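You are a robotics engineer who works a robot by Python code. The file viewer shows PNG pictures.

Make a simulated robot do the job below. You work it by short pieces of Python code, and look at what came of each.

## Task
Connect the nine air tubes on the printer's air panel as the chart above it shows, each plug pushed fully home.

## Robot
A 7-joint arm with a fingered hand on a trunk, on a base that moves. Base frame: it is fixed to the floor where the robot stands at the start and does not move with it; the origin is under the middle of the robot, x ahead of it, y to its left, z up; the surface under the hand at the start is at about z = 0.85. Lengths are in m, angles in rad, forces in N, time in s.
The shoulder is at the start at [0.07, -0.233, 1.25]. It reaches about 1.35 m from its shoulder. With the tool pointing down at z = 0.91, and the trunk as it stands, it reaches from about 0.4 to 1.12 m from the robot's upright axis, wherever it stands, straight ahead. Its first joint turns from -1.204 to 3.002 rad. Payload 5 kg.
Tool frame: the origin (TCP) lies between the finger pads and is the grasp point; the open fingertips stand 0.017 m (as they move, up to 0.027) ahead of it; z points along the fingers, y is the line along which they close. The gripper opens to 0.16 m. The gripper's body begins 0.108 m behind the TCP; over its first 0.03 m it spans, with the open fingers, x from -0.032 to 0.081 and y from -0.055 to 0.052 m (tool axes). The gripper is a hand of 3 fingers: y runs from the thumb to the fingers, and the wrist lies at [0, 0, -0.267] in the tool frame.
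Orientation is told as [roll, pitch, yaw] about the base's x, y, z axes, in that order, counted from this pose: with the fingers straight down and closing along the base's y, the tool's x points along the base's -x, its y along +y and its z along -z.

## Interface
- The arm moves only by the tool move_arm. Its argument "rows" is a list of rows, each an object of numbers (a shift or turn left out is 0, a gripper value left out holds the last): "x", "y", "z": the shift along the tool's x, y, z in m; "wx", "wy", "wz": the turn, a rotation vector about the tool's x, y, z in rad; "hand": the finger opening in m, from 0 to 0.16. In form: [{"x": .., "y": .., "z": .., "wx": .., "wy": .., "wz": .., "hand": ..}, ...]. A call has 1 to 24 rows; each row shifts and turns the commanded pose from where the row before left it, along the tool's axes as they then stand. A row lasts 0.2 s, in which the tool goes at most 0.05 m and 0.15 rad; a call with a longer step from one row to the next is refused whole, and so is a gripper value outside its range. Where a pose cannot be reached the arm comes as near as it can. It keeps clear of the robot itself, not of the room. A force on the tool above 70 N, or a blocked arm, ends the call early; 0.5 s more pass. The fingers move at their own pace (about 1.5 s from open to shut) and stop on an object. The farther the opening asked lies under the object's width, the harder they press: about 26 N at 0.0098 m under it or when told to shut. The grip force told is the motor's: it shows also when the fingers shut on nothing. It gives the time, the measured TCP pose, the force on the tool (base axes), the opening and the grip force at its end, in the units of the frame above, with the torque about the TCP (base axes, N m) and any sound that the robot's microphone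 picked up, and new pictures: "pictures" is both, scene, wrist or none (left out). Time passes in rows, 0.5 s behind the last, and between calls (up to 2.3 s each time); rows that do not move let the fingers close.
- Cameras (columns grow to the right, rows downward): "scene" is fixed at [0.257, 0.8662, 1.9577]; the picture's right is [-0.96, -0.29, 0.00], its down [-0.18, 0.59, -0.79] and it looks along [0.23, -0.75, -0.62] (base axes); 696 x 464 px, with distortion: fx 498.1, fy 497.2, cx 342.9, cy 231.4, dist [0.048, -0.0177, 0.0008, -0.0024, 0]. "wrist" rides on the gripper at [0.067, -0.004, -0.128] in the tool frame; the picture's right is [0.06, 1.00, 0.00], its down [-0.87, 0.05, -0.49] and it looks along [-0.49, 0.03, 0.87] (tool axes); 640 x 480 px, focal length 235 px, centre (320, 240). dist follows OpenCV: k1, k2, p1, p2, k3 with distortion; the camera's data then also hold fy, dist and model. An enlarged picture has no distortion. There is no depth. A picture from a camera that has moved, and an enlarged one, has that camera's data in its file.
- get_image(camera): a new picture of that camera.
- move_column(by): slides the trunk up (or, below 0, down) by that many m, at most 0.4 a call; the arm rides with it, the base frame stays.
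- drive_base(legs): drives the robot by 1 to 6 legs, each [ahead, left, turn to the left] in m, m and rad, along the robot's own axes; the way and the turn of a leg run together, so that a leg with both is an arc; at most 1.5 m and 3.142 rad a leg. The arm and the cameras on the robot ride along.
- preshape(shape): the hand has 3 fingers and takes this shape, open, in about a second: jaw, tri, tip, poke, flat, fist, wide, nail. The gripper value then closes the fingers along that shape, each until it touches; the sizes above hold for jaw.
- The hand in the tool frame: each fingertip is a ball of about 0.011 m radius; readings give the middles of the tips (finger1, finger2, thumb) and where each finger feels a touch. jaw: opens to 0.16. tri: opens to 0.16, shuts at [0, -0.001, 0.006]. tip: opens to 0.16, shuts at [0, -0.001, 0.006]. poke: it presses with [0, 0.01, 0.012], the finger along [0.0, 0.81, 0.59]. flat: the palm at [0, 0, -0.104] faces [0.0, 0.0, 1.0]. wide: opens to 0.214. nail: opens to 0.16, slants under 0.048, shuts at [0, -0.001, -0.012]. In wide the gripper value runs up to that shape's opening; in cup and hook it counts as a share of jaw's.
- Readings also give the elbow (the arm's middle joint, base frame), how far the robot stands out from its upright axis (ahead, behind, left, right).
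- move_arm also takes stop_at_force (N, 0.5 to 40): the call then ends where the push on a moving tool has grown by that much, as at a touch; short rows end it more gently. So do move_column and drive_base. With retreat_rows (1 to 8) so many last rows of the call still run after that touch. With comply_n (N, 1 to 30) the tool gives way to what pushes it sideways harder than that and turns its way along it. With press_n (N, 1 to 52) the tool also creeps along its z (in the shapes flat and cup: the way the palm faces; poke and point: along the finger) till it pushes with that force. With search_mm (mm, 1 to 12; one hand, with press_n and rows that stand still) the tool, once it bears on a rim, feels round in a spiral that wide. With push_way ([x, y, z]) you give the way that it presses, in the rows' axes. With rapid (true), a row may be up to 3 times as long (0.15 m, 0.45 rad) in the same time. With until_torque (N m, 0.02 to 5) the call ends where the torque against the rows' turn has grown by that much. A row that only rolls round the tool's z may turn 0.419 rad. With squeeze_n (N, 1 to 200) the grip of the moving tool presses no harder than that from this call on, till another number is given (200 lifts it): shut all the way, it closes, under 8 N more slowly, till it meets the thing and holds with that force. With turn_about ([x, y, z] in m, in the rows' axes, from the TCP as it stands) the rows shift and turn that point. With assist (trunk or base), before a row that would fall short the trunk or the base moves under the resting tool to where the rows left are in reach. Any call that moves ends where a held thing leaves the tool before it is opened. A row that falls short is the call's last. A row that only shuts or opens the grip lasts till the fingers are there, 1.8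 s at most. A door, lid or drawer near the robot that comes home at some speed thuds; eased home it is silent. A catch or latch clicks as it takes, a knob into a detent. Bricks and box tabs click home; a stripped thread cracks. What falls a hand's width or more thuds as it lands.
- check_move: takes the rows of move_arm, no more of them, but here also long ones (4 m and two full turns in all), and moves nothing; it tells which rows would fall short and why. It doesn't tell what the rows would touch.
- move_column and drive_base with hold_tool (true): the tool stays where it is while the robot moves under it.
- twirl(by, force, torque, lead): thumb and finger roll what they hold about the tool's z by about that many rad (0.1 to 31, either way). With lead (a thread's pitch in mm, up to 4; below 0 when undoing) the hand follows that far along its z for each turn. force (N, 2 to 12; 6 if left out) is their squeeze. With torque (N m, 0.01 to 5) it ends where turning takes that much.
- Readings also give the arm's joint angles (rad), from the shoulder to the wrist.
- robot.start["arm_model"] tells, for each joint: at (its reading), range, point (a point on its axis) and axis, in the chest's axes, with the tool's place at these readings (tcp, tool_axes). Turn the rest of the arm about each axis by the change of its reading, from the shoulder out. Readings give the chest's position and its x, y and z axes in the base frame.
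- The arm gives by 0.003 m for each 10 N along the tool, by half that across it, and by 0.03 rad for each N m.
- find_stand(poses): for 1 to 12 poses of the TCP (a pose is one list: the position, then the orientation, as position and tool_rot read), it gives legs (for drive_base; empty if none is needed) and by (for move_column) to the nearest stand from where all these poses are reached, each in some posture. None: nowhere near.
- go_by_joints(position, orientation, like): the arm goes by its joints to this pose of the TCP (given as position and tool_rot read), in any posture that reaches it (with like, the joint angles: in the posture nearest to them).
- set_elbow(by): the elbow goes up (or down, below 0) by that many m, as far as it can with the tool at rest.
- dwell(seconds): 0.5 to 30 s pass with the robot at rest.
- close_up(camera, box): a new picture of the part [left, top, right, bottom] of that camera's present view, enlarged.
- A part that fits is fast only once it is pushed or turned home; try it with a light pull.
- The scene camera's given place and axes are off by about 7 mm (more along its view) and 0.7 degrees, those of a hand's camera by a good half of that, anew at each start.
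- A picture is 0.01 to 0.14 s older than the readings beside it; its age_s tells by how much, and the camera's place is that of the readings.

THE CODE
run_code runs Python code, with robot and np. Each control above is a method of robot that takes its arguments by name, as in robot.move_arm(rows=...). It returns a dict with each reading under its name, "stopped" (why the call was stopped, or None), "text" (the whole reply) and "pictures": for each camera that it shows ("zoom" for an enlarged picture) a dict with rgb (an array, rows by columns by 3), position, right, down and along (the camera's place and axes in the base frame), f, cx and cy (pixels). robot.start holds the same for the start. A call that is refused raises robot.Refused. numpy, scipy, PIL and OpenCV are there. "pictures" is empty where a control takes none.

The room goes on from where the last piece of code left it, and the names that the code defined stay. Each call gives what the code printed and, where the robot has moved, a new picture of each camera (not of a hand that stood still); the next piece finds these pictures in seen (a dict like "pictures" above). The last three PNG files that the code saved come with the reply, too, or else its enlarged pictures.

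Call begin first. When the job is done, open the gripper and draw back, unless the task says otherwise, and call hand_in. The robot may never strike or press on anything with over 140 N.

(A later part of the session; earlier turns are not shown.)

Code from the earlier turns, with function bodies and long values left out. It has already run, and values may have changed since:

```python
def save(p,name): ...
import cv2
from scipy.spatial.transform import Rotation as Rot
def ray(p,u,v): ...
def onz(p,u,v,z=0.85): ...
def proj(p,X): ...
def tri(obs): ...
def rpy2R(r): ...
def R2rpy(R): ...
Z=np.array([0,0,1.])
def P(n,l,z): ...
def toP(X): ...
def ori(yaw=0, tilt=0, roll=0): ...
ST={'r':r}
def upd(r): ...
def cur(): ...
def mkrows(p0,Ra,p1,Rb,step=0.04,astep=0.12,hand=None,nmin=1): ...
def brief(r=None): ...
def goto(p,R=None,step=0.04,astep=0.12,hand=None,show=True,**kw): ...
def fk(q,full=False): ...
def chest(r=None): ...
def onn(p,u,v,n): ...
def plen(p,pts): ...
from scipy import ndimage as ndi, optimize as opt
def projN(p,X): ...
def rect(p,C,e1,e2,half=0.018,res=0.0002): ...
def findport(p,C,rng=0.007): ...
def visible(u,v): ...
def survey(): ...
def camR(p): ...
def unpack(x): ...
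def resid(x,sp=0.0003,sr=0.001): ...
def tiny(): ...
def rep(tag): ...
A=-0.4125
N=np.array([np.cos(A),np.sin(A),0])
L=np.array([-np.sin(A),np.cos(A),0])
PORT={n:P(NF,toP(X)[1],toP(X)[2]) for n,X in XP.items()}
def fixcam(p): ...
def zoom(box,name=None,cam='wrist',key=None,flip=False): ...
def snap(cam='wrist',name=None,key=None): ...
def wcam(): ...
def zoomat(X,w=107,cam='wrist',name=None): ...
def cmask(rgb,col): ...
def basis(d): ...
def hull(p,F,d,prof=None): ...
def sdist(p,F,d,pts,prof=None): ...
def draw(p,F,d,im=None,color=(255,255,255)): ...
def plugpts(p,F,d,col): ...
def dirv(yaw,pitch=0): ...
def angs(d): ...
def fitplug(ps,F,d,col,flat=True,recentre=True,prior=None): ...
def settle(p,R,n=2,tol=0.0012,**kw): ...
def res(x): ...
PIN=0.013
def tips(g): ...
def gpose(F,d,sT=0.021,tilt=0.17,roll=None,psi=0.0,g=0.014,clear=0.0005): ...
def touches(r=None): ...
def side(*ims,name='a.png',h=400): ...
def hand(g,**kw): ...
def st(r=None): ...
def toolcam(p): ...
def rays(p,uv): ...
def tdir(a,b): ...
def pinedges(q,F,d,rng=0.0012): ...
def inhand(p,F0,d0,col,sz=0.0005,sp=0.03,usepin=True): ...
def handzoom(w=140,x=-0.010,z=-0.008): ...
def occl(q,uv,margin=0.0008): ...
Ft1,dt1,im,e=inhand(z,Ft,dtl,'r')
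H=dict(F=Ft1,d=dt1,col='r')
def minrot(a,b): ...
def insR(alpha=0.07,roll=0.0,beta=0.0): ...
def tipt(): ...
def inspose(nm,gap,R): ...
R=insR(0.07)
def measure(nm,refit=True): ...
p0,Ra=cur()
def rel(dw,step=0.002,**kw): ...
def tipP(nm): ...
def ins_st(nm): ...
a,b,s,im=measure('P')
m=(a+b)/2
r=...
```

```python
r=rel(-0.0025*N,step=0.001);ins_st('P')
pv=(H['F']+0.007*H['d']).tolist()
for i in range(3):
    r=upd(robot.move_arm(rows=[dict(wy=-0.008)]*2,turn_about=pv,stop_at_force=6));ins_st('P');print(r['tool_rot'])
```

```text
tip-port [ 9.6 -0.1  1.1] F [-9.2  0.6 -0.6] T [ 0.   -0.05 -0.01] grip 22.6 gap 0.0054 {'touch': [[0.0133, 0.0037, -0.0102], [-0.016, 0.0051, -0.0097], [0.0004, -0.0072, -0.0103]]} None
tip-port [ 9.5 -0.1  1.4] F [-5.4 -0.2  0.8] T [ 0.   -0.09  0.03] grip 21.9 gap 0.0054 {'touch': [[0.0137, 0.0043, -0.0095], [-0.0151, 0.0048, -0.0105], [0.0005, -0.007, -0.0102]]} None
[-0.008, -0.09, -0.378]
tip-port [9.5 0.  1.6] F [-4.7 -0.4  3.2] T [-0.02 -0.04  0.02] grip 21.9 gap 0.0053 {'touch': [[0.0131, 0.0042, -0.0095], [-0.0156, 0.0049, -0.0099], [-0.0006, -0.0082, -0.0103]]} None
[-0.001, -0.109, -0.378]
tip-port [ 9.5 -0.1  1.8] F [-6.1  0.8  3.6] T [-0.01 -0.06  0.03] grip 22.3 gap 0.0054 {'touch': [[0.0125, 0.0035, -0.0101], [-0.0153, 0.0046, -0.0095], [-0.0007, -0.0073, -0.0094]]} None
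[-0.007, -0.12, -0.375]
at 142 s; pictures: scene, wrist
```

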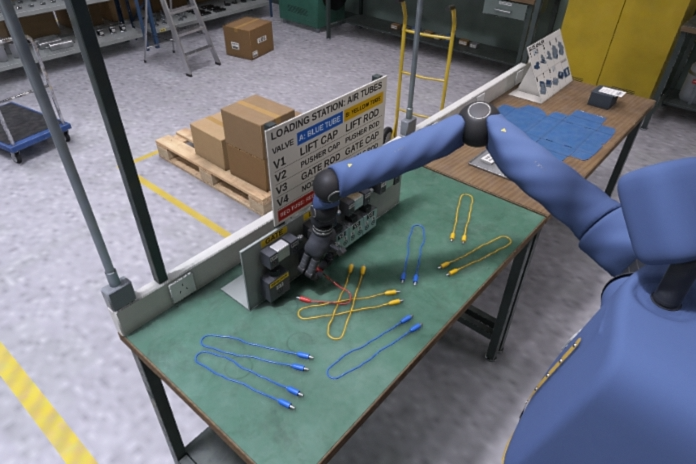

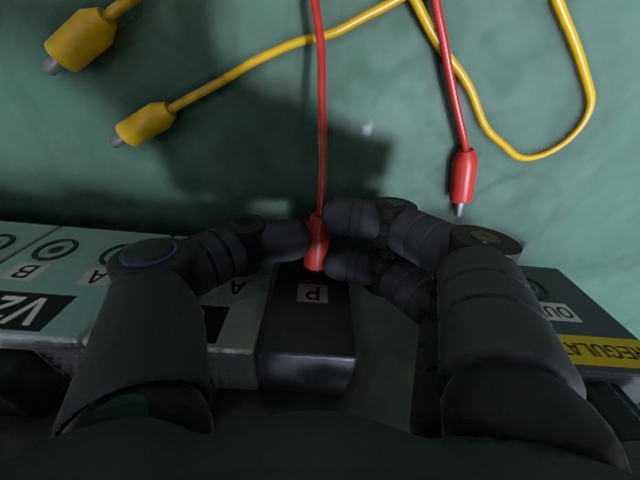

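```python
for i in range(4):
    r=upd(robot.move_arm(rows=[dict(wy=0.011)]*2,turn_about=pv,stop_at_force=6));ins_st('P');print(r['tool_rot'])
    if r['stopped']: break
z=handzoom(w=150,x=-0.02)
F_,d_,im,e=inhand(z,H['F']+[0.001,0,0],H['d'],'r',sz=0.002,sp=0.1,usepin=False);print(F_,d_,e,toP(z['tR']@d_),toP(z['tp']+z['tR']@F_-PORT['P'])*1000)
side(im,zoomat(PORT['P']+0.07*Z-0.02*N,w=116,cam='scene'),h=460)
```

```text
tip-port [ 9.7 -0.2  1.7] F [-9.2 -0.5  3.3] T [-0.02 -0.03  0.04] grip 21.8 gap 0.0053 {'touch': [[0.013, 0.0037, -0.01], [-0.0148, 0.0061, -0.0103], [-0.0004, -0.0075, -0.0103]]} None
[-0.006, -0.11, -0.382]
tip-port [ 9.7 -0.   1.2] F [-7.1  0.7  1.8] T [ 0.03 -0.11  0.02] grip 21.7 gap 0.0053 {'touch': [[0.013, 0.0041, -0.0101], [-0.0143, 0.0055, -0.0099], [-0.0002, -0.0071, -0.0093]]} None
[-0.005, -0.084, -0.377]
tip-port [8.4 0.3 1.2] F [-1.9  0.9  1.3] T [-0.02 -0.11  0.01] grip 21.7 gap 0.0053 {'touch': [[0.0127, 0.0029, -0.0101], [-0.0151, 0.0052, -0.0103], [0.0004, -0.0071, -0.0101]]} None
[-0.004, -0.064, -0.378]
tip-port [8.5 0.7 1.2] F [-8.3  0.3  0.1] T [-0.12 -0.63  0.04] grip 21.9 gap 0.0052 {'touch': [[0.013, 0.0034, -0.0095], [-0.0149, 0.0044, -0.0098], [0.0, -0.0072, -0.0093]]} None
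[-0.007, -0.055, -0.382]
[-0.0212 -0.0012 -0.0092] [-0.9976 -0.0437 -0.0531] 0.15791193381609814 [ 0.994  -0.0124  0.1085] [-4.8261 -0.1289  0.586 ]
at 145 s; pictures: scene, wrist, a.png
```

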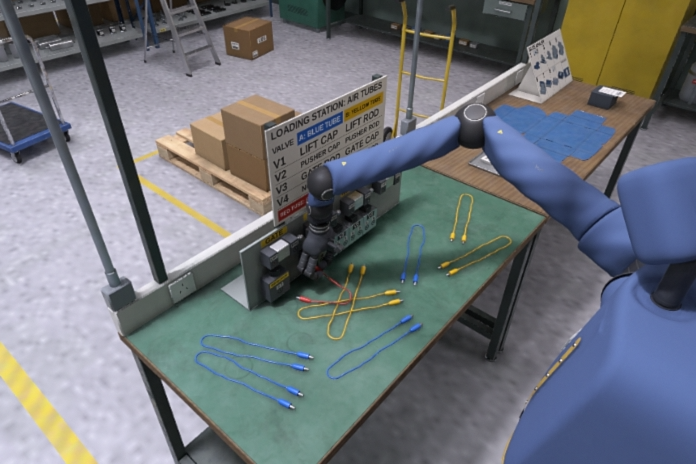

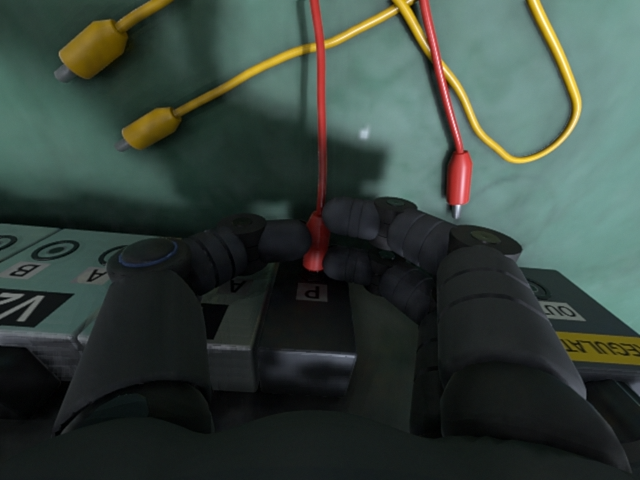

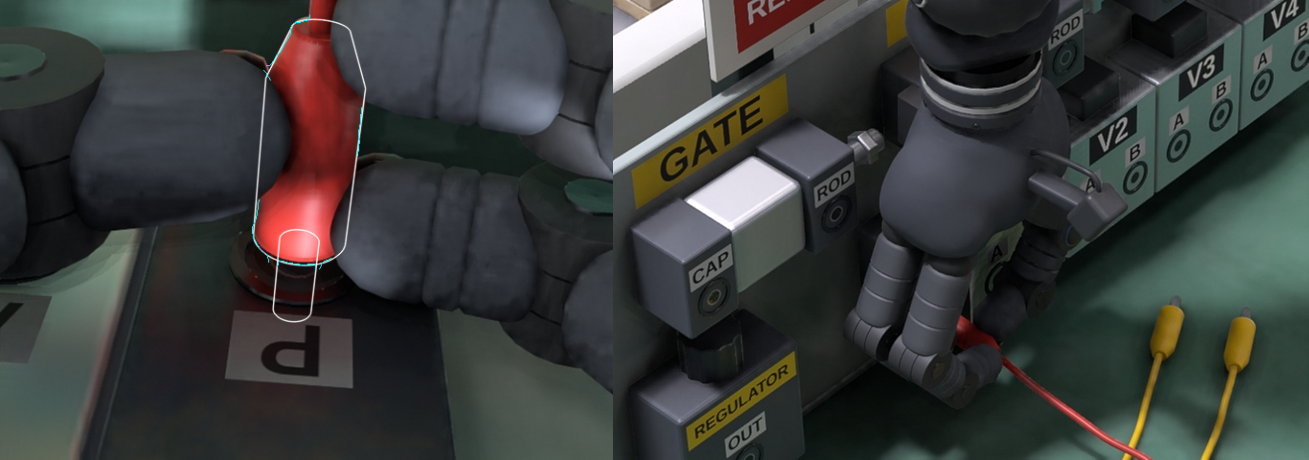

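```python
r=upd(robot.move_arm(rows=[dict(wy=-0.012)]*2,turn_about=pv));ins_st('P')
r=upd(robot.move_arm(rows=[dict(hand=0.0)]+[dict(z=0)]*2,squeeze_n=5));ins_st('P')
r=hand(0.024);ins_st('P')
ims=[handzoom(w=150,x=-0.02)]
tp,tR=cur()
r=rel(-0.03*tR[:,2]-0.006*N,step=0.005,stop_at_force=4);ins_st('P')
r=goto(P(0.64,0.07,0.95),ori(0,0.45),step=0.015);
ims.append(zoomat(PORT['P']-0.015*N,w=107));ims.append(zoomat(PORT['P']-0.015*N,w=116,cam='scene'))
side(*ims,h=440)
```

```text
tip-port [8.5 0.6 1.3] F [-6.6  0.4  1.7] T [-0.04 -0.17  0.02] grip 21.9 gap 0.0052 {'touch': [[0.0128, 0.0044, -0.011], [-0.0156, 0.0051, -0.0098], [0.0001, -0.0083, -0.0097]]} None
tip-port [8.7 0.7 1.5] F [-6.7 -0.4  2.9] T [-0.02 -0.17  0.02] grip 5.4 gap 0.0053 {'touch': [[0.0126, 0.0044, -0.0096], [-0.0156, 0.0042, -0.0102], [-0.0005, -0.0077, -0.0106]]} None
tip-port [9.1 0.4 1.6] F [ 0.2 -0.5  0.5] T [-0.02 -0.08  0.  ] grip 0.1 gap 0.0217 {} None
tip-port [ 4.4 -1.8 29.5] F [-0.2  0.1 -0.4] T [-0.02  0.04 -0.02] grip 0.1 gap 0.0217 {} None
t 152.5 P [0.6407 0.0711 0.9541] rot [ 0.004  -0.45   -0.0005] F [-0.3779 -0.3837  1.1   ] gap 0.0217 grip 0.1 q [1.937, 0.442, -1.998, 1.909, -1.147, -0.225, 1.422] stop None
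at 152 s; pictures: scene, wrist, a.png
```

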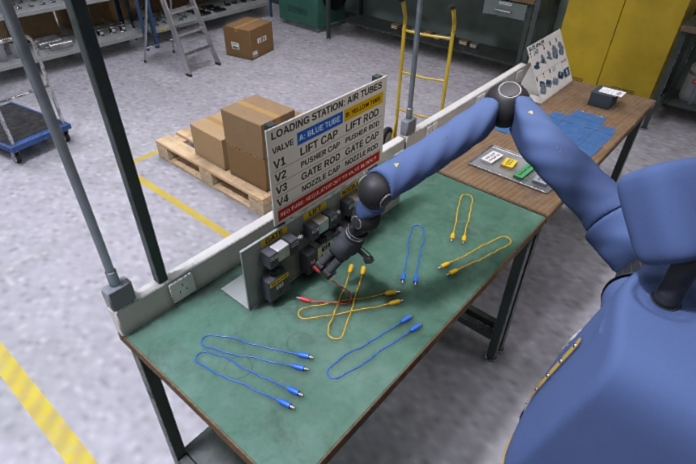

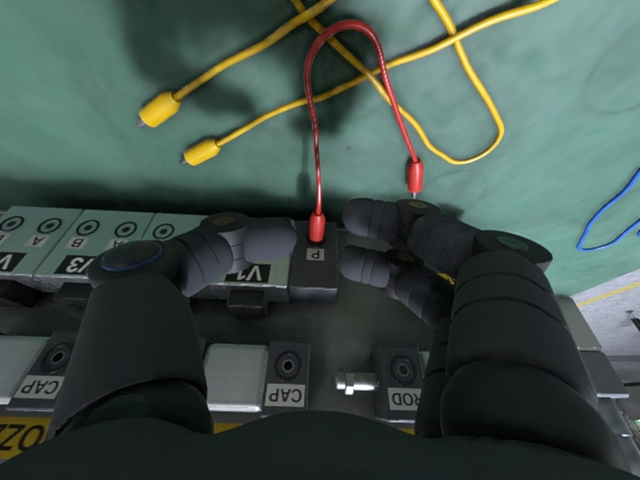

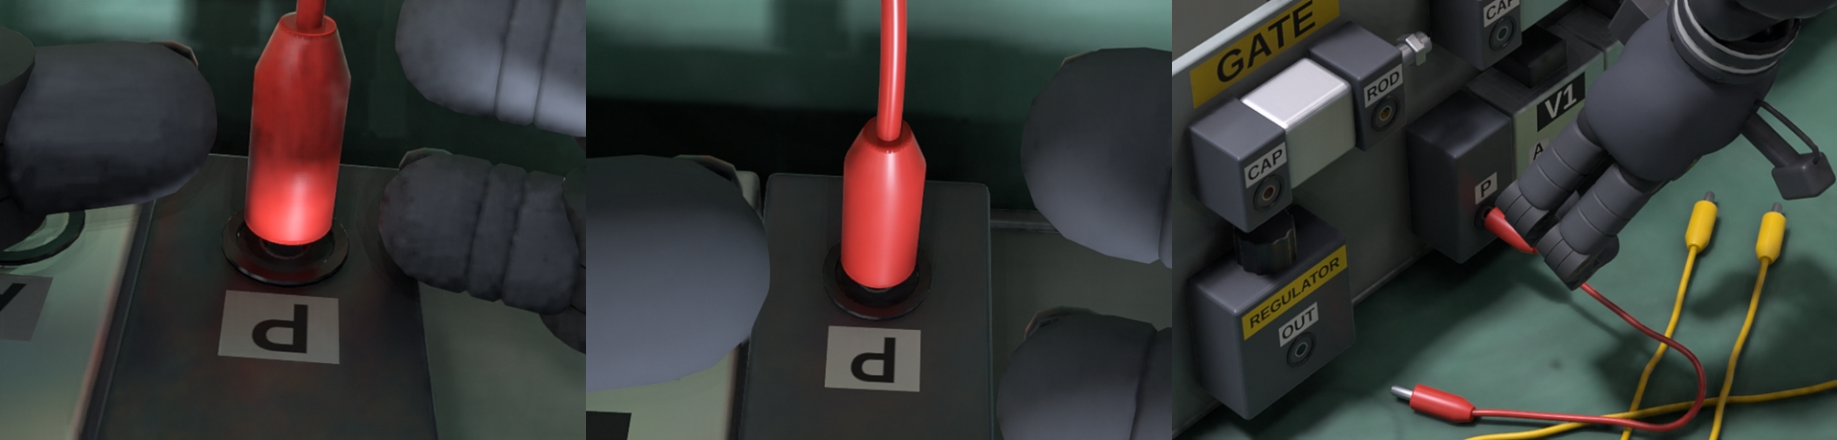

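```python
def findring(p,C,rng=0.003,excl=None):
    # centre of the raised outer ring, tolerant of the plug covering part of it
    res=0.0002;C=C-0.0008*N;im=rect(p,C,-L,-Z,0.018,res);g=np.log(im.astype(float).mean(2)+10)
    gx=ndi.gaussian_filter(g,1.2,order=(0,1));gy=ndi.gaussian_filter(g,1.2,order=(1,0))
    if excl is not None:
        q=dict(p);q['rgb']=np.repeat(excl[...,None],3,2)*255;w=1-rect(q,C,-L,-Z,0.018,res)[...,0]/255.;gx*=w;gy*=w
    th=np.linspace(0,2*np.pi,96,endpoint=False);c0=(im.shape[0]-1)/2;cs,sn=np.cos(th),np.sin(th);rr=np.arange(36,57,0.5)
    def sc(c):
        x=c[0]+rr[:,None]*cs;y=c[1]+rr[:,None]*sn
        a=np.tanh((ndi.map_coordinates(gx,[y,x],order=1)*cs+ndi.map_coordinates(gy,[y,x],order=1)*sn)/0.03);return np.sum(a.mean(1)**2)
    k=int(rng/res);best=max(((sc((c0+i,c0+j)),c0+i,c0+j) for i in range(-k,k+1,2) for j in range(-k,k+1,2)))
    o=opt.minimize(lambda c:-sc(c),best[1:],method='Nelder-Mead',options=dict(xatol=0.05,initial_simplex=np.array(best[1:])+np.array([[0,0],[1.5,0],[0,1.5]])))
    return C+0.0008*N-L*(o.x[0]-c0)*res-Z*(o.x[1]-c0)*res,-o.fun
def seated(nm,col,gap0=0.003,z=None,occ=True):
    z=z or zoomat(PORT[nm]-0.015*N,w=107);sc=z['f']/((PORT[nm]-0.015*N-z['position'])@z['along'])
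    m=cv2.morphologyEx(cmask(z['rgb'],col),cv2.MORPH_CLOSE,np.ones((5,5),np.uint8))
    Hh,uv=hull(z,PORT[nm]-gap0*N,N,[(-0.001,0.008),(0.036,0.008)]);ex=np.zeros(m.shape,np.uint8);cv2.fillConvexPoly(ex,uv[Hh.vertices].astype(np.int32),1)
    X,s=findring(z,PORT[nm],excl=ex)
    cs,_=cv2.findContours(m,cv2.RETR_EXTERNAL,cv2.CHAIN_APPROX_NONE);pts=np.vstack([c[:,0,:] for c in cs if len(c)>30])+0.5
    if occ: pts=pts[~occl(toolcam(z),pts)]
    def un(x):
        dd=dirv(x[1],x[2]);return X+0.003*N-(x[0]+0.003)*dd+x[3]*L+x[4]*Z,dd
    best=None
    for g0 in (0.0005,0.004,0.007):
        x=np.array([g0,0,0.03,0,0])
        for fs,gate in [(5,0.003),(2,0.002),(1.2,0.001),(1.0,0.0008)]:
            use=pts[np.abs(sdist(z,*un(x),pts))<gate*sc]
            def res(x):
                a=(sdist(z,*un(x),use)+0.5)/sc/0.0002;a=np.sign(a)*fs*np.sqrt(np.log1p((a/fs)**2))*0.3
                return np.concatenate([a,[x[3]/0.0003,x[4]/0.0001,x[1]/0.1,(x[2]-0.03)/0.06]])
            x=opt.least_squares(res,x,x_scale=[.001,.05,.05,.001,.001]).x
        n=np.sum(np.abs(sdist(z,*un(x),pts)+0.5)<0.0003*sc)
        if best is None or n>best[0]: best=(n,x)
    x=best[1];F,d=un(x);im=draw(z,F,d);th=np.linspace(0,6.3,40)
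    cv2.polylines(im,[(projN(z,X-0.0008*N+0.0105*(np.cos(th)[:,None]*L+np.sin(th)[:,None]*Z))*16-8).astype(np.int32)],True,(255,0,255),1,cv2.LINE_AA,4)
    print(nm,'gap mm',round(x[0]*1000,2),'yaw,pitch',np.round(x[1:3],3),'ring off',np.round(toP(X-PORT[nm])*1000,1),'ring score',round(s,1),'n',best[0])
    return x[0],F-(X-PORT[nm]),d,im
BETA=0.40;CPIN=np.array([-0.0079,0.0,0.0055])
def pushR(theta=0.6,roll=0.0): return ori(0,0,roll)@Rot.from_euler('y',-theta).as_matrix()@minrot(tdir(-BETA,0),np.array([-1.,0,0]))
R2=pushR();print(R2rpy(R2)-[0,0,A])
goto(P(0.62,0.07,0.99),ori(0,0.45),show=False)
r=upd(robot.preshape(shape='jaw'))
goto(PORT['P']-0.026*N-R2@CPIN-0.045*R2[:,2],R2,hand=0.032,step=0.02,stop_at_force=5)
g,Fs,ds,im=seated('P','r')
side(im,zoomat(PORT['P']-0.015*N+0.04*Z,w=116,cam='scene'),h=460)
```

```text
[-0.2604 -0.5469  0.4734]
t 157.5 P [0.6681 0.0675 0.9352] rot [-0.262  -0.543   0.4685] F [-0.3436  0.2863 -0.3   ] gap 0.0322 grip 0.0 q [1.934, 0.422, -2.08, 1.922, -1.059, -0.407, 1.042] stop None
P gap mm 6.31 yaw,pitch [-0.019  0.067] ring off [ 0.  -0.2  0.2] ring score 4.5 n 414
at 157 s; pictures: scene, wrist, a.png
```

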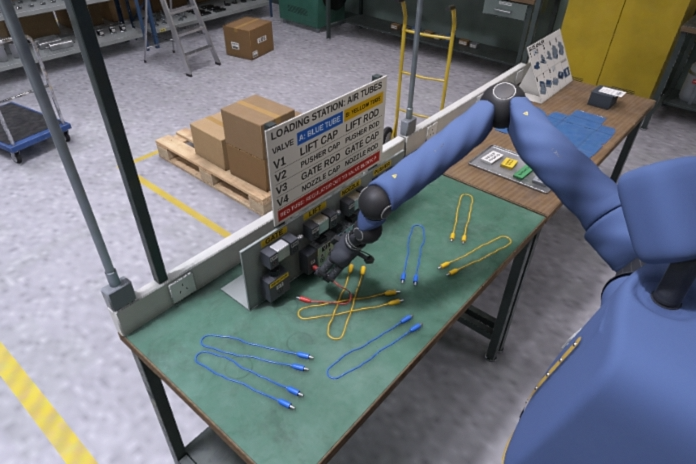

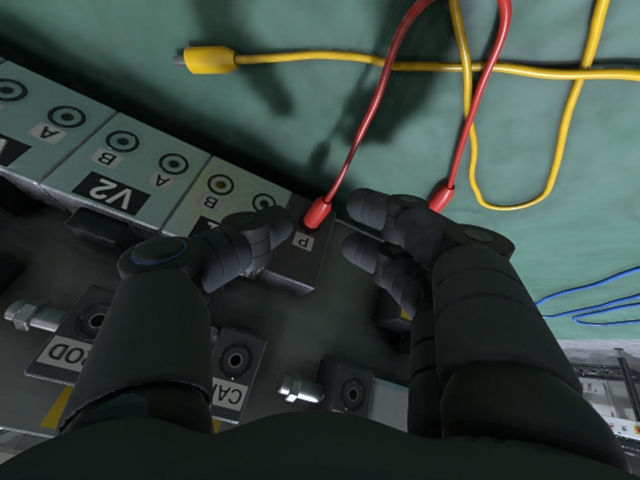

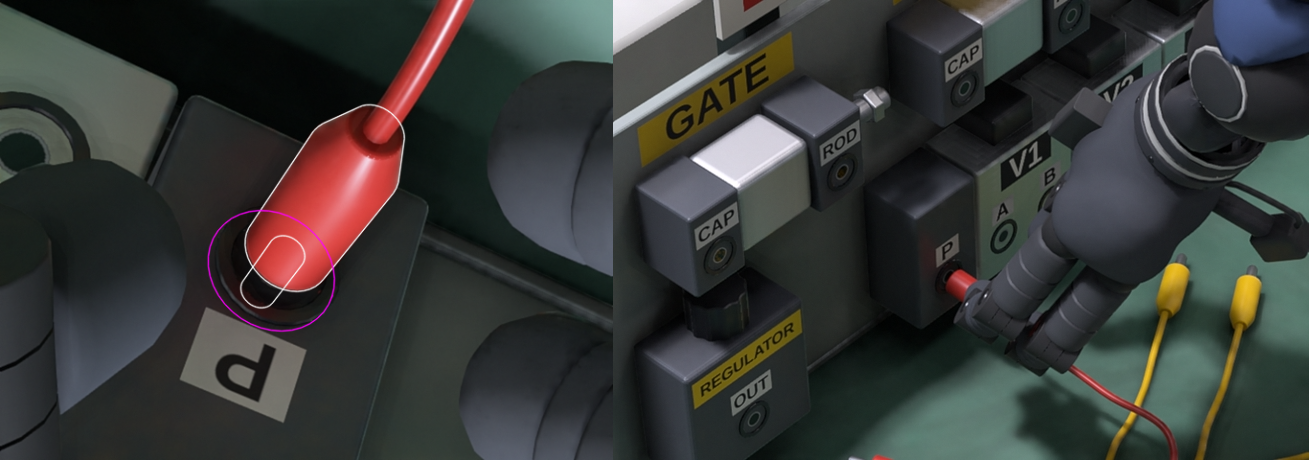

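```python
Cw=Fs-0.021*ds
tgt=Cw-R2@(CPIN+[0,0,-0.0005])
r=goto(tgt,R2,step=0.004,stop_at_force=3,hand=0.028);settle(tgt,R2,tol=0.0008,stop_at_force=3);st()
r=upd(robot.move_arm(rows=[dict(hand=0.0)]+[dict(z=0)]*4,squeeze_n=5));st()
side(zoomat(PORT['P']-0.02*N,w=140),zoomat(PORT['P']-0.015*N+0.02*Z,w=116,cam='scene'),h=460)
```

```text
t 160.0 P [0.6901 0.068  0.9003] rot [-0.268  -0.552   0.4795] F [ 0.3149  0.0287 -0.7   ] gap 0.0274 grip 0.0 q [1.888, 0.41, -2.105, 1.862, -1.0, -0.436, 0.983] stop None
t 161.9 P [0.6913 0.0698 0.8986] rot [-0.263  -0.55    0.4785] F [-0.4925  0.876   0.3   ] gap 0.0274 grip 0.0 q [1.885, 0.408, -2.103, 1.857, -0.998, -0.435, 0.977] stop None
   tips [[0.0156, 0.025, 0.0059], [-0.0143, 0.0254, 0.0063], [-0.0004, -0.0257, 0.0052]] {}
t 164.4 P [0.6914 0.0701 0.8985] rot [-0.263  -0.55    0.4785] F [ 0.7445 -1.2024  0.3   ] gap 0.0042 grip 4.7 q [1.883, 0.408, -2.103, 1.857, -0.998, -0.436, 0.977] stop None
   tips [[0.0145, 0.0079, 0.0056], [-0.0151, 0.0119, 0.0066], [0.0003, -0.0165, 0.0045]] {'touch': [None, [-0.0116, 0.0041, 0.0064], [-0.0043, -0.0066, 0.0051]]}
at 164 s; pictures: scene, wrist, a.png
```

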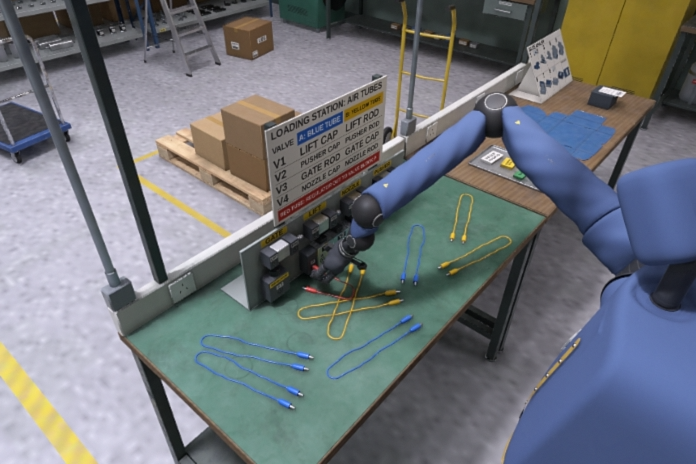

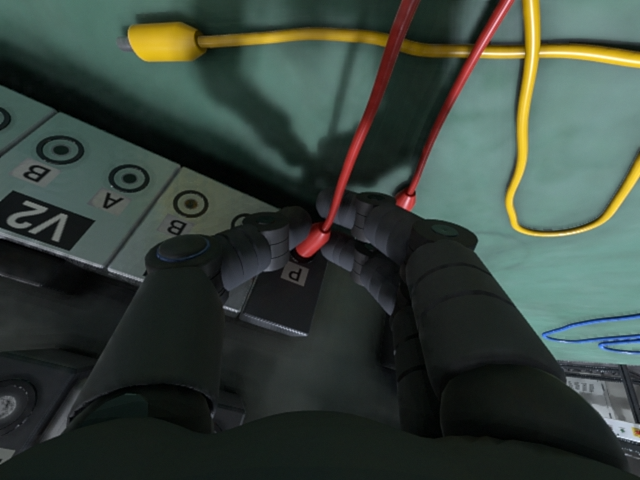

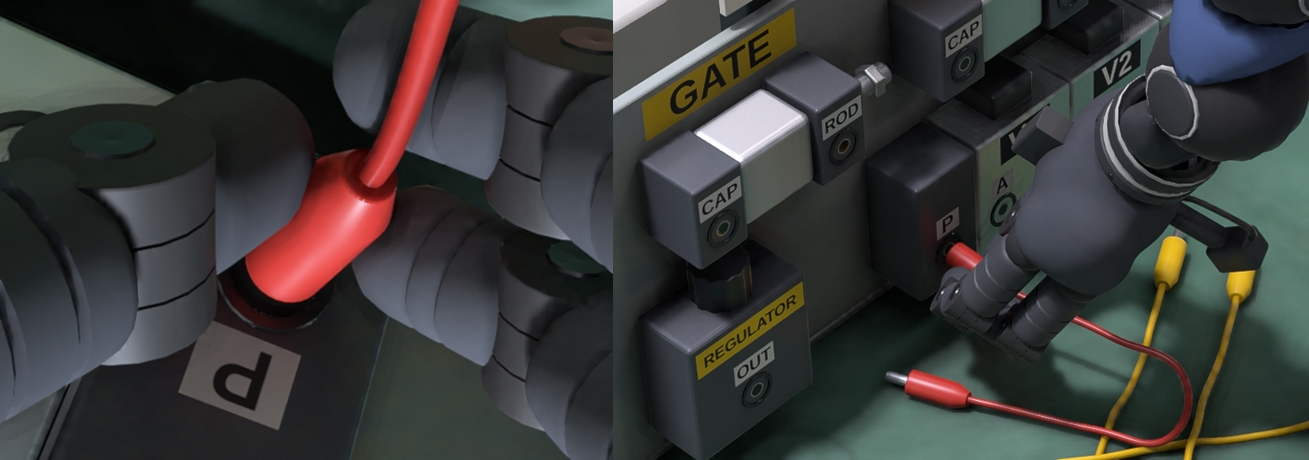

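```python
def pst(nm):
    r=ST['r'];tp,tR=cur();print('pinch-port',np.round(toP(tp+tR@CPIN-PORT[nm])*1000,1),'F',np.round(toP(r['force']),1),'T',np.round(toP(r['wrist_torque']),2),'grip',r['grip_force'],'gap',r['finger_gap'],touches(),r['stopped'], [l for l in r['text'].split('\n') if 'sound' in l or 'click' in l or 'hear' in l])
rel(0.0012*Z);pst('P')
r=upd(robot.move_arm(rows=[dict(hand=0.0)]+[dict(z=0)]*3,squeeze_n=200));pst('P')
for i in range(9):
    r=rel(0.001*N,step=0.0005,stop_at_force=15);pst('P')
    if toP(r['force'])[0]<-22: break
side(zoomat(PORT['P']-0.02*N,w=140),zoomat(PORT['P']-0.015*N+0.02*Z,w=116,cam='scene'),h=460)
```

```text
pinch-port [-25.6   2.3  -1.1] F [ 1.8 -1.9 -0.5] T [-0.02  0.   -0.03] grip 4.8 gap 0.0042 {'touch': [None, [-0.0111, 0.0042, 0.0074], [-0.0042, -0.0069, 0.0048]]} None []
pinch-port [-25.1   2.   -1. ] F [ 2.4 -1.5  0. ] T [ 0.01 -0.02  0.04] grip 25.7 gap 0.0029 {'touch': [None, [-0.0127, 0.005, 0.0073], [-0.0026, -0.0055, 0.0042]]} None []
pinch-port [-25.8   2.6  -1.7] F [ 1.5 -0.7 -0.9] T [ 0.01 -0.01  0.07] grip 26.4 gap 0.0023 {'touch': [None, [-0.0116, 0.0059, 0.0066], [-0.0033, -0.0056, 0.004]]} None []
pinch-port [-25.6   2.7  -1.9] F [0.2 0.8 0.6] T [ 0.04 -0.02  0.06] grip 26.2 gap 0.0023 {'touch': [None, [-0.0127, 0.0052, 0.0079], [-0.0031, -0.0054, 0.0035]]} None []
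pinch-port [-25.3   2.3  -1.7] F [-3.5  0.7 -1.3] T [-0.   -0.02  0.09] grip 25.9 gap 0.0023 {'touch': [None, [-0.012, 0.0063, 0.0068], [-0.0033, -0.0051, 0.0038]]} None []
pinch-port [-25.    1.4  -1. ] F [-7.  -1.1  0.9] T [ 0.03 -0.03  0.04] grip 25.8 gap 0.0023 {'touch': [None, [-0.0123, 0.0055, 0.007], [-0.0031, -0.0049, 0.004]]} None []
pinch-port [-25.1   1.5  -1. ] F [-7.  -2.1  1.1] T [ 0.02 -0.04  0.02] grip 26.4 gap 0.0023 {'touch': [None, [-0.012, 0.0062, 0.0069], [-0.0033, -0.0051, 0.004]]} None []
pinch-port [-24.9   1.2  -1.1] F [-8.3 -0.9  1.2] T [ 0.02 -0.05  0.06] grip 25.8 gap 0.0023 {'touch': [None, [-0.012, 0.0063, 0.0076], [-0.0029, -0.0047, 0.0043]]} None []
pinch-port [-24.4   1.1  -1.2] F [-12.8  -0.2   3.4] T [ 0.05 -0.06  0.12] grip 26.1 gap 0.0027 {'touch': [None, [-0.0122, 0.0063, 0.0073], [-0.0029, -0.0046, 0.0044]]} None []
pinch-port [-24.4   1.3  -1.5] F [-15.1  -2.    0.9] T [ 0.04 -0.01  0.05] grip 25.7 gap 0.0027 {'touch': [None, [-0.0127, 0.0059, 0.0073], [-0.0035, -0.0048, 0.0044]]} None []
pinch-port [-23.9   1.4  -1.9] F [-18.7  -1.9   3.2] T [ 0.03 -0.05  0.05] grip 26.0 gap 0.0028 {'touch': [None, [-0.0123, 0.0073, 0.0057], [-0.0033, -0.0042, 0.0043]]} None []
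at 172 s; pictures: scene, wrist, a.png
```

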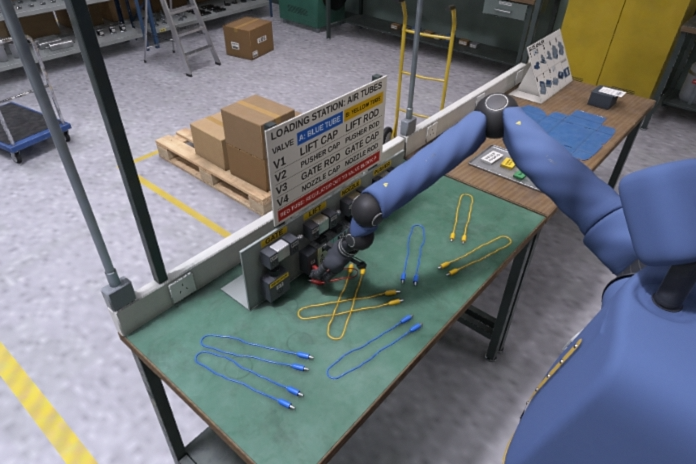

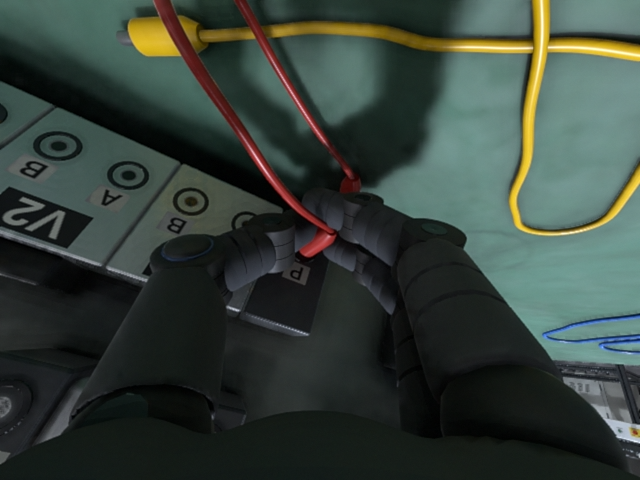

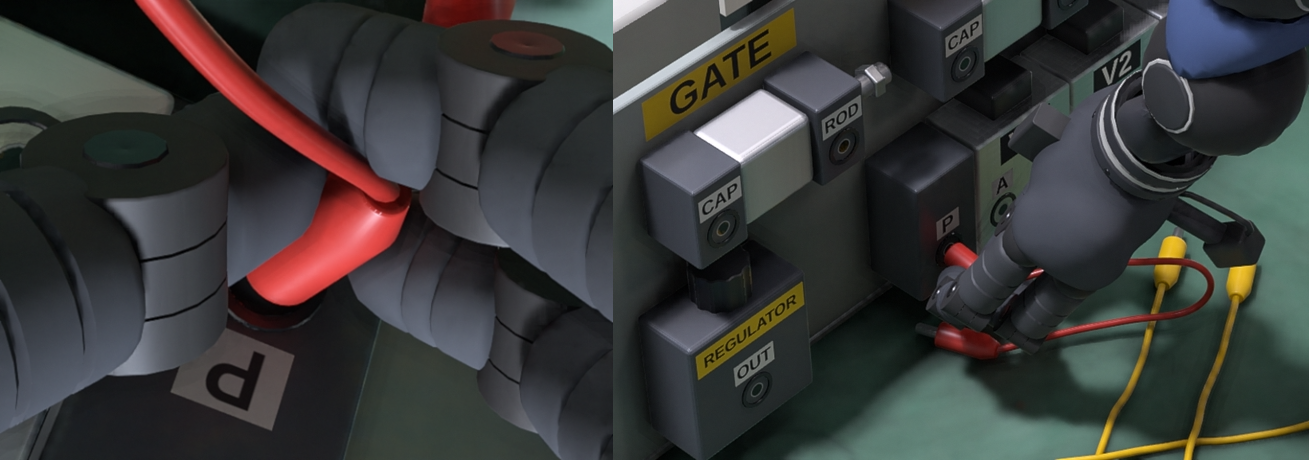

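```python
st()
g,Fs,ds,im=seated('P','r',occ=False)
side(im,zoomat(PORT['P']-0.01*N,w=60,cam='scene'),h=480)
```

```text
t 172.3 P [0.6942 0.0692 0.8986] rot [-0.262  -0.549   0.4825] F [-18.7238  -1.8626   3.2   ] gap 0.0028 grip 26.0 q [1.88, 0.41, -2.1, 1.845, -0.995, -0.428, 0.96] stop None
   tips [[0.0164, -0.0013, 0.0007], [-0.0149, 0.0127, 0.007], [-0.0006, -0.0128, 0.0034]] {'touch': [None, [-0.0123, 0.0073, 0.0057], [-0.0033, -0.0042, 0.0043]]}
P gap mm 8.03 yaw,pitch [-0.076  0.037] ring off [-0.   0.9  2.2] ring score 1.9 n 238
at 174 s; pictures: a.png
```

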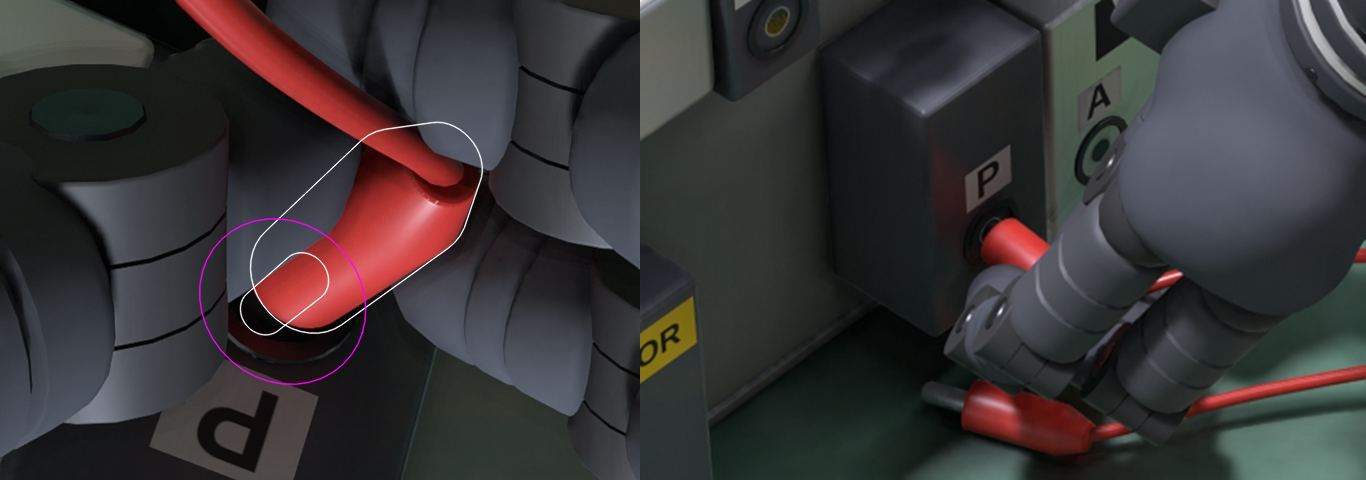

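```python
rel(-0.002*L+0.001*Z,step=0.0005);pst('P')
rel(-0.001*L+0.001*Z,step=0.0005);pst('P')
for i in range(6):
    r=rel(0.001*N,step=0.0005,stop_at_force=15);pst('P')
    if toP(r['force'])[0]<-30: break
st()
side(zoomat(PORT['P']-0.015*N,w=107),zoomat(PORT['P']-0.01*N,w=60,cam='scene'),h=480)
```

```text
pinch-port [-23.5   1.3  -0.7] F [-11.9  -0.6  -1.2] T [-0.03 -0.01  0.1 ] grip 25.8 gap 0.0027 {'touch': [None, [-0.0121, 0.0074, 0.0074], [-0.0019, -0.004, 0.0036]]} None []
pinch-port [-23.7   0.6  -0.2] F [-14.6   0.5  -1.9] T [-0.02  0.04  0.15] grip 26.0 gap 0.0027 {'touch': [None, [-0.0115, 0.0072, 0.0071], [-0.0022, -0.0042, 0.0037]]} None []
pinch-port [-23.4   0.4  -0.1] F [-15.8  -0.6  -2.8] T [0.03 0.03 0.18] grip 25.8 gap 0.0026 {'touch': [None, [-0.0121, 0.0065, 0.0077], [-0.002, -0.0037, 0.004]]} None []
pinch-port [-22.7  -0.8   0.6] F [-18.    0.4  -1.5] T [-0.02  0.04  0.15] grip 26.1 gap 0.0026 {'touch': [None, [-0.0122, 0.0089, 0.0074], [-0.0024, -0.0029, 0.0041]]} None []
pinch-port [-22.3  -0.1  -0.2] F [-19.1  -0.2  -1.4] T [ 0.02 -0.01  0.16] grip 26.8 gap 0.0026 {'touch': [None, [-0.0123, 0.0079, 0.007], [-0.0028, -0.003, 0.0038]]} None []
pinch-port [-21.8  -0.1  -0.2] F [-23.3  -2.2  -2.3] T [-0.02  0.01  0.14] grip 26.1 gap 0.0027 {'touch': [None, [-0.0121, 0.008, 0.007], [-0.0022, -0.0027, 0.0034]]} None []
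pinch-port [-17.8  -0.9  -0.3] F [-17.6  -1.5  -0.7] T [-0.04 -0.03  0.13] grip 25.6 gap 0.0026 {'touch': [None, [-0.0123, 0.0074, 0.0067], [-0.0019, -0.0038, 0.0027]], 'heard': 'snap'} None ['heard: snap']
pinch-port [-17.5  -1.3   0.2] F [-21.8   0.2  -2.8] T [-0.   -0.02  0.23] grip 26.4 gap 0.0025 {'touch': [None, [-0.0121, 0.0081, 0.0074], [-0.0023, -0.0035, 0.003]]} None []
t 179.8 P [0.7006 0.0665 0.9007] rot [-0.262  -0.546   0.4865] F [-21.7988   0.1756  -2.8   ] gap 0.0025 grip 26.4 q [1.883, 0.41, -2.107, 1.833, -0.983, -0.415, 0.944] stop None
   tips [[0.0148, -0.0001, 0.0009], [-0.0156, 0.0152, 0.0065], [0.0002, -0.0116, 0.0032]] {'touch': [None, [-0.0121, 0.0081, 0.0074], [-0.0023, -0.0035, 0.003]]}
at 180 s; pictures: scene, wrist, a.png
```

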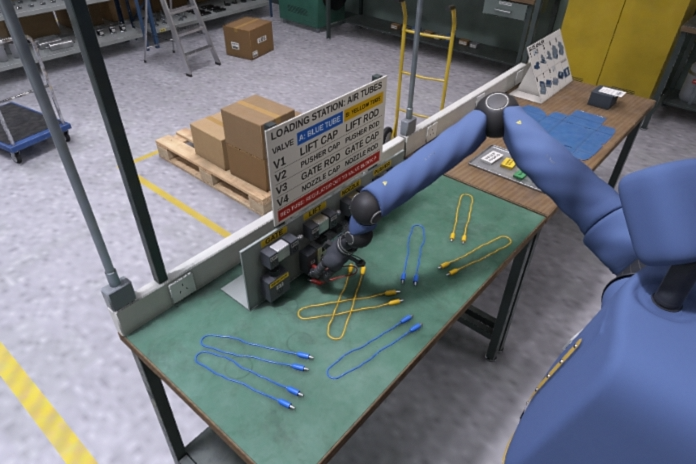

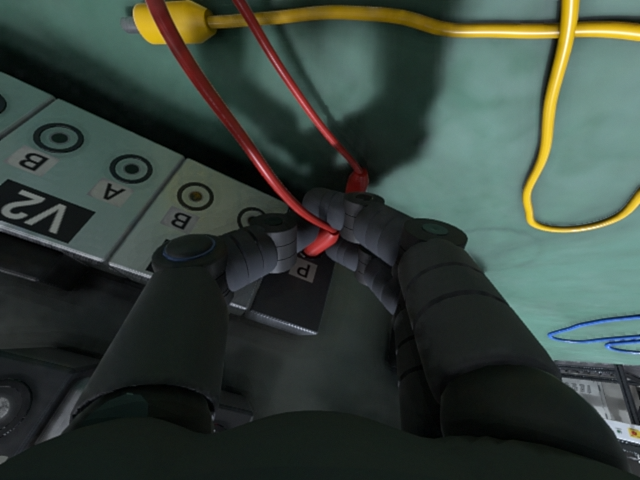

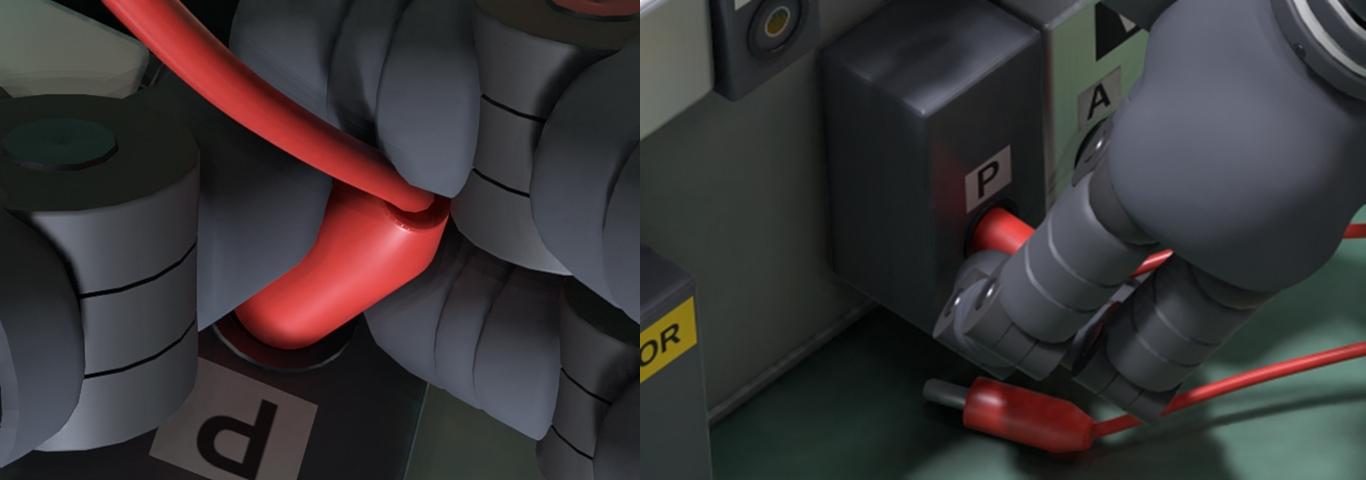

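```python
for i in range(12):
    r=rel(-0.0012*N,step=0.0006);pst('P')
    if toP(r['force'])[0]>4: break
r=rel(0.001*N,step=0.0005)
hand(0.028);pst('P')
tp,tR=cur();rel(-0.045*tR[:,2],step=0.005,stop_at_force=5)
g,Fs,ds,im=seated('P','r')
side(im,zoomat(PORT['P']-0.04*N,w=116,cam='scene'),h=480)
```

```text
pinch-port [-17.6  -1.3  -0.1] F [-18.6  -1.9  -0.8] T [-0.02 -0.03  0.14] grip 25.8 gap 0.0025 {'touch': [None, [-0.0128, 0.0081, 0.0074], [-0.0022, -0.0031, 0.0033]]} None []
pinch-port [-18.   -3.4  -0.5] F [-14.2  -0.4  -4.5] T [-0.05  0.01  0.19] grip 25.5 gap 0.0025 {'touch': [None, [-0.012, 0.0079, 0.007], [-0.0015, -0.0035, 0.0025]]} None []
pinch-port [-18.3  -3.5  -0.7] F [-10.1  -0.6  -2.2] T [ 0.01 -0.02  0.11] grip 26.0 gap 0.0025 {'touch': [None, [-0.0128, 0.0079, 0.007], [-0.0013, -0.0033, 0.0028]]} None []
pinch-port [-18.6  -3.4  -0.7] F [-5.7 -0.2 -0.7] T [-0.04  0.    0.11] grip 26.2 gap 0.0024 {'touch': [None, [-0.0122, 0.008, 0.0071], [-0.0009, -0.0028, 0.0029]]} None []
pinch-port [-19.3  -2.8   0.4] F [-2.3 -1.1 -1.6] T [ 0.01 -0.03  0.11] grip 26.2 gap 0.0024 {'touch': [None, [-0.0116, 0.0082, 0.0067], [-0.0009, -0.0031, 0.0036]]} None []
pinch-port [-19.4  -2.8   0.2] F [-1.4  1.  -0.4] T [-0.02  0.01  0.08] grip 25.7 gap 0.0026 {'touch': [None, [-0.012, 0.0084, 0.007], [-0.0012, -0.0019, 0.0022]]} None []
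pinch-port [-19.6  -2.7   0.1] F [ 2.4  0.1 -1.7] T [-0.02 -0.03  0.08] grip 26.2 gap 0.0026 {'touch': [None, [-0.0116, 0.0084, 0.0073], [-0.0006, -0.0034, 0.0037]]} None []
pinch-port [-19.9  -2.6  -0. ] F [5.1 1.5 1.4] T [-0.02 -0.04  0.04] grip 25.9 gap 0.0022 {'touch': [None, [-0.0121, 0.0076, 0.0074], [-0.0022, -0.0023, 0.004]]} None []
pinch-port [-20.4  -2.3  -0.3] F [ 0.6  0.1 -0.4] T [0. 0. 0.] grip 0.0 gap 0.0289 {} None []
P gap mm 0.05 yaw,pitch [-0.022  0.015] ring off [-0.   0.4  0.3] ring score 6.0 n 305
at 189 s; pictures: scene, wrist, a.png
```

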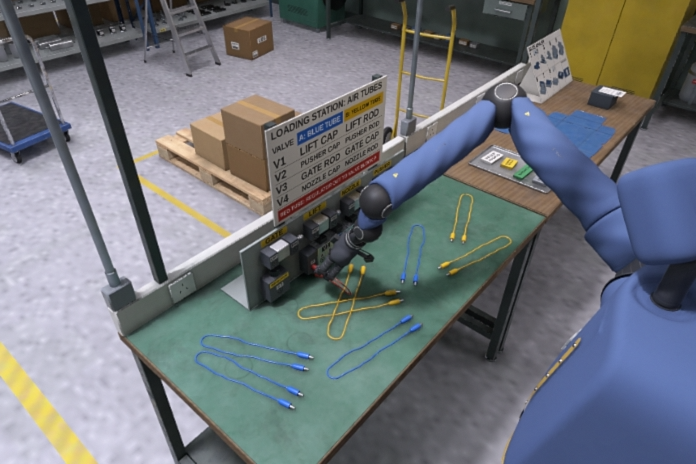

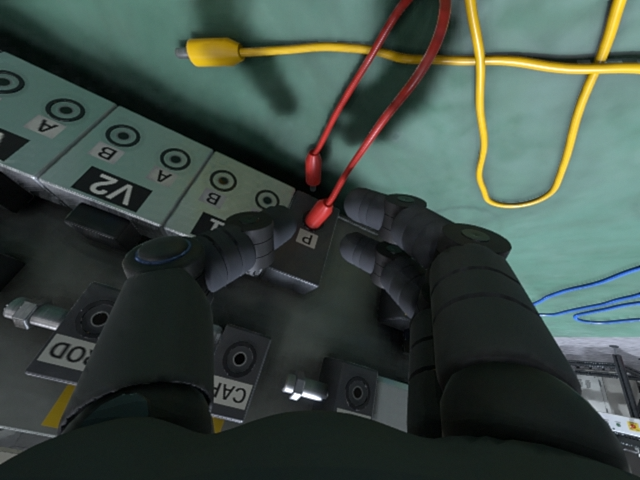

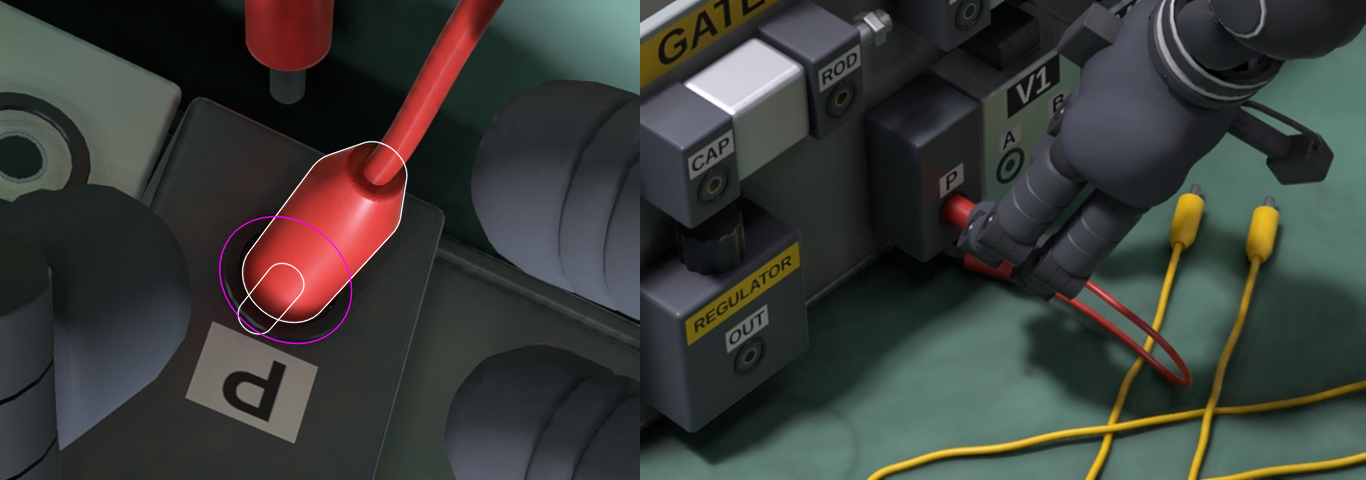

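```python
goto(P(0.62,0.14,0.99),ori(-0.3,0.2),hand=0.16,step=0.02)
z=zoomat(P(0.66,0.08,0.87),w=260)
z2=zoomat(P(0.69,0.07,0.857),w=120)
F,d,e=fitplug(z2,P(0.71,0.075,0.857),dirv(0.4),'r');print(toP(F),angs(d),e)
side(draw(z,F,d),zoomat(P(0.65,0.07,0.87),w=116,cam='scene'),h=480)
```

```text
t 190.4 P [0.6214 0.1412 0.9897] rot [-0.001  -0.2    -0.2975] F [-0.2119  0.2347  0.    ] gap 0.1598 grip 0.0 q [2.012, 0.25, -2.005, 1.716, -1.229, 0.175, 1.717] stop None
[0.7215 0.0551 0.857 ] (np.float64(0.288921072644866), np.float64(0.0)) 16.141337675388172
at 190 s; pictures: scene, wrist, a.png
```

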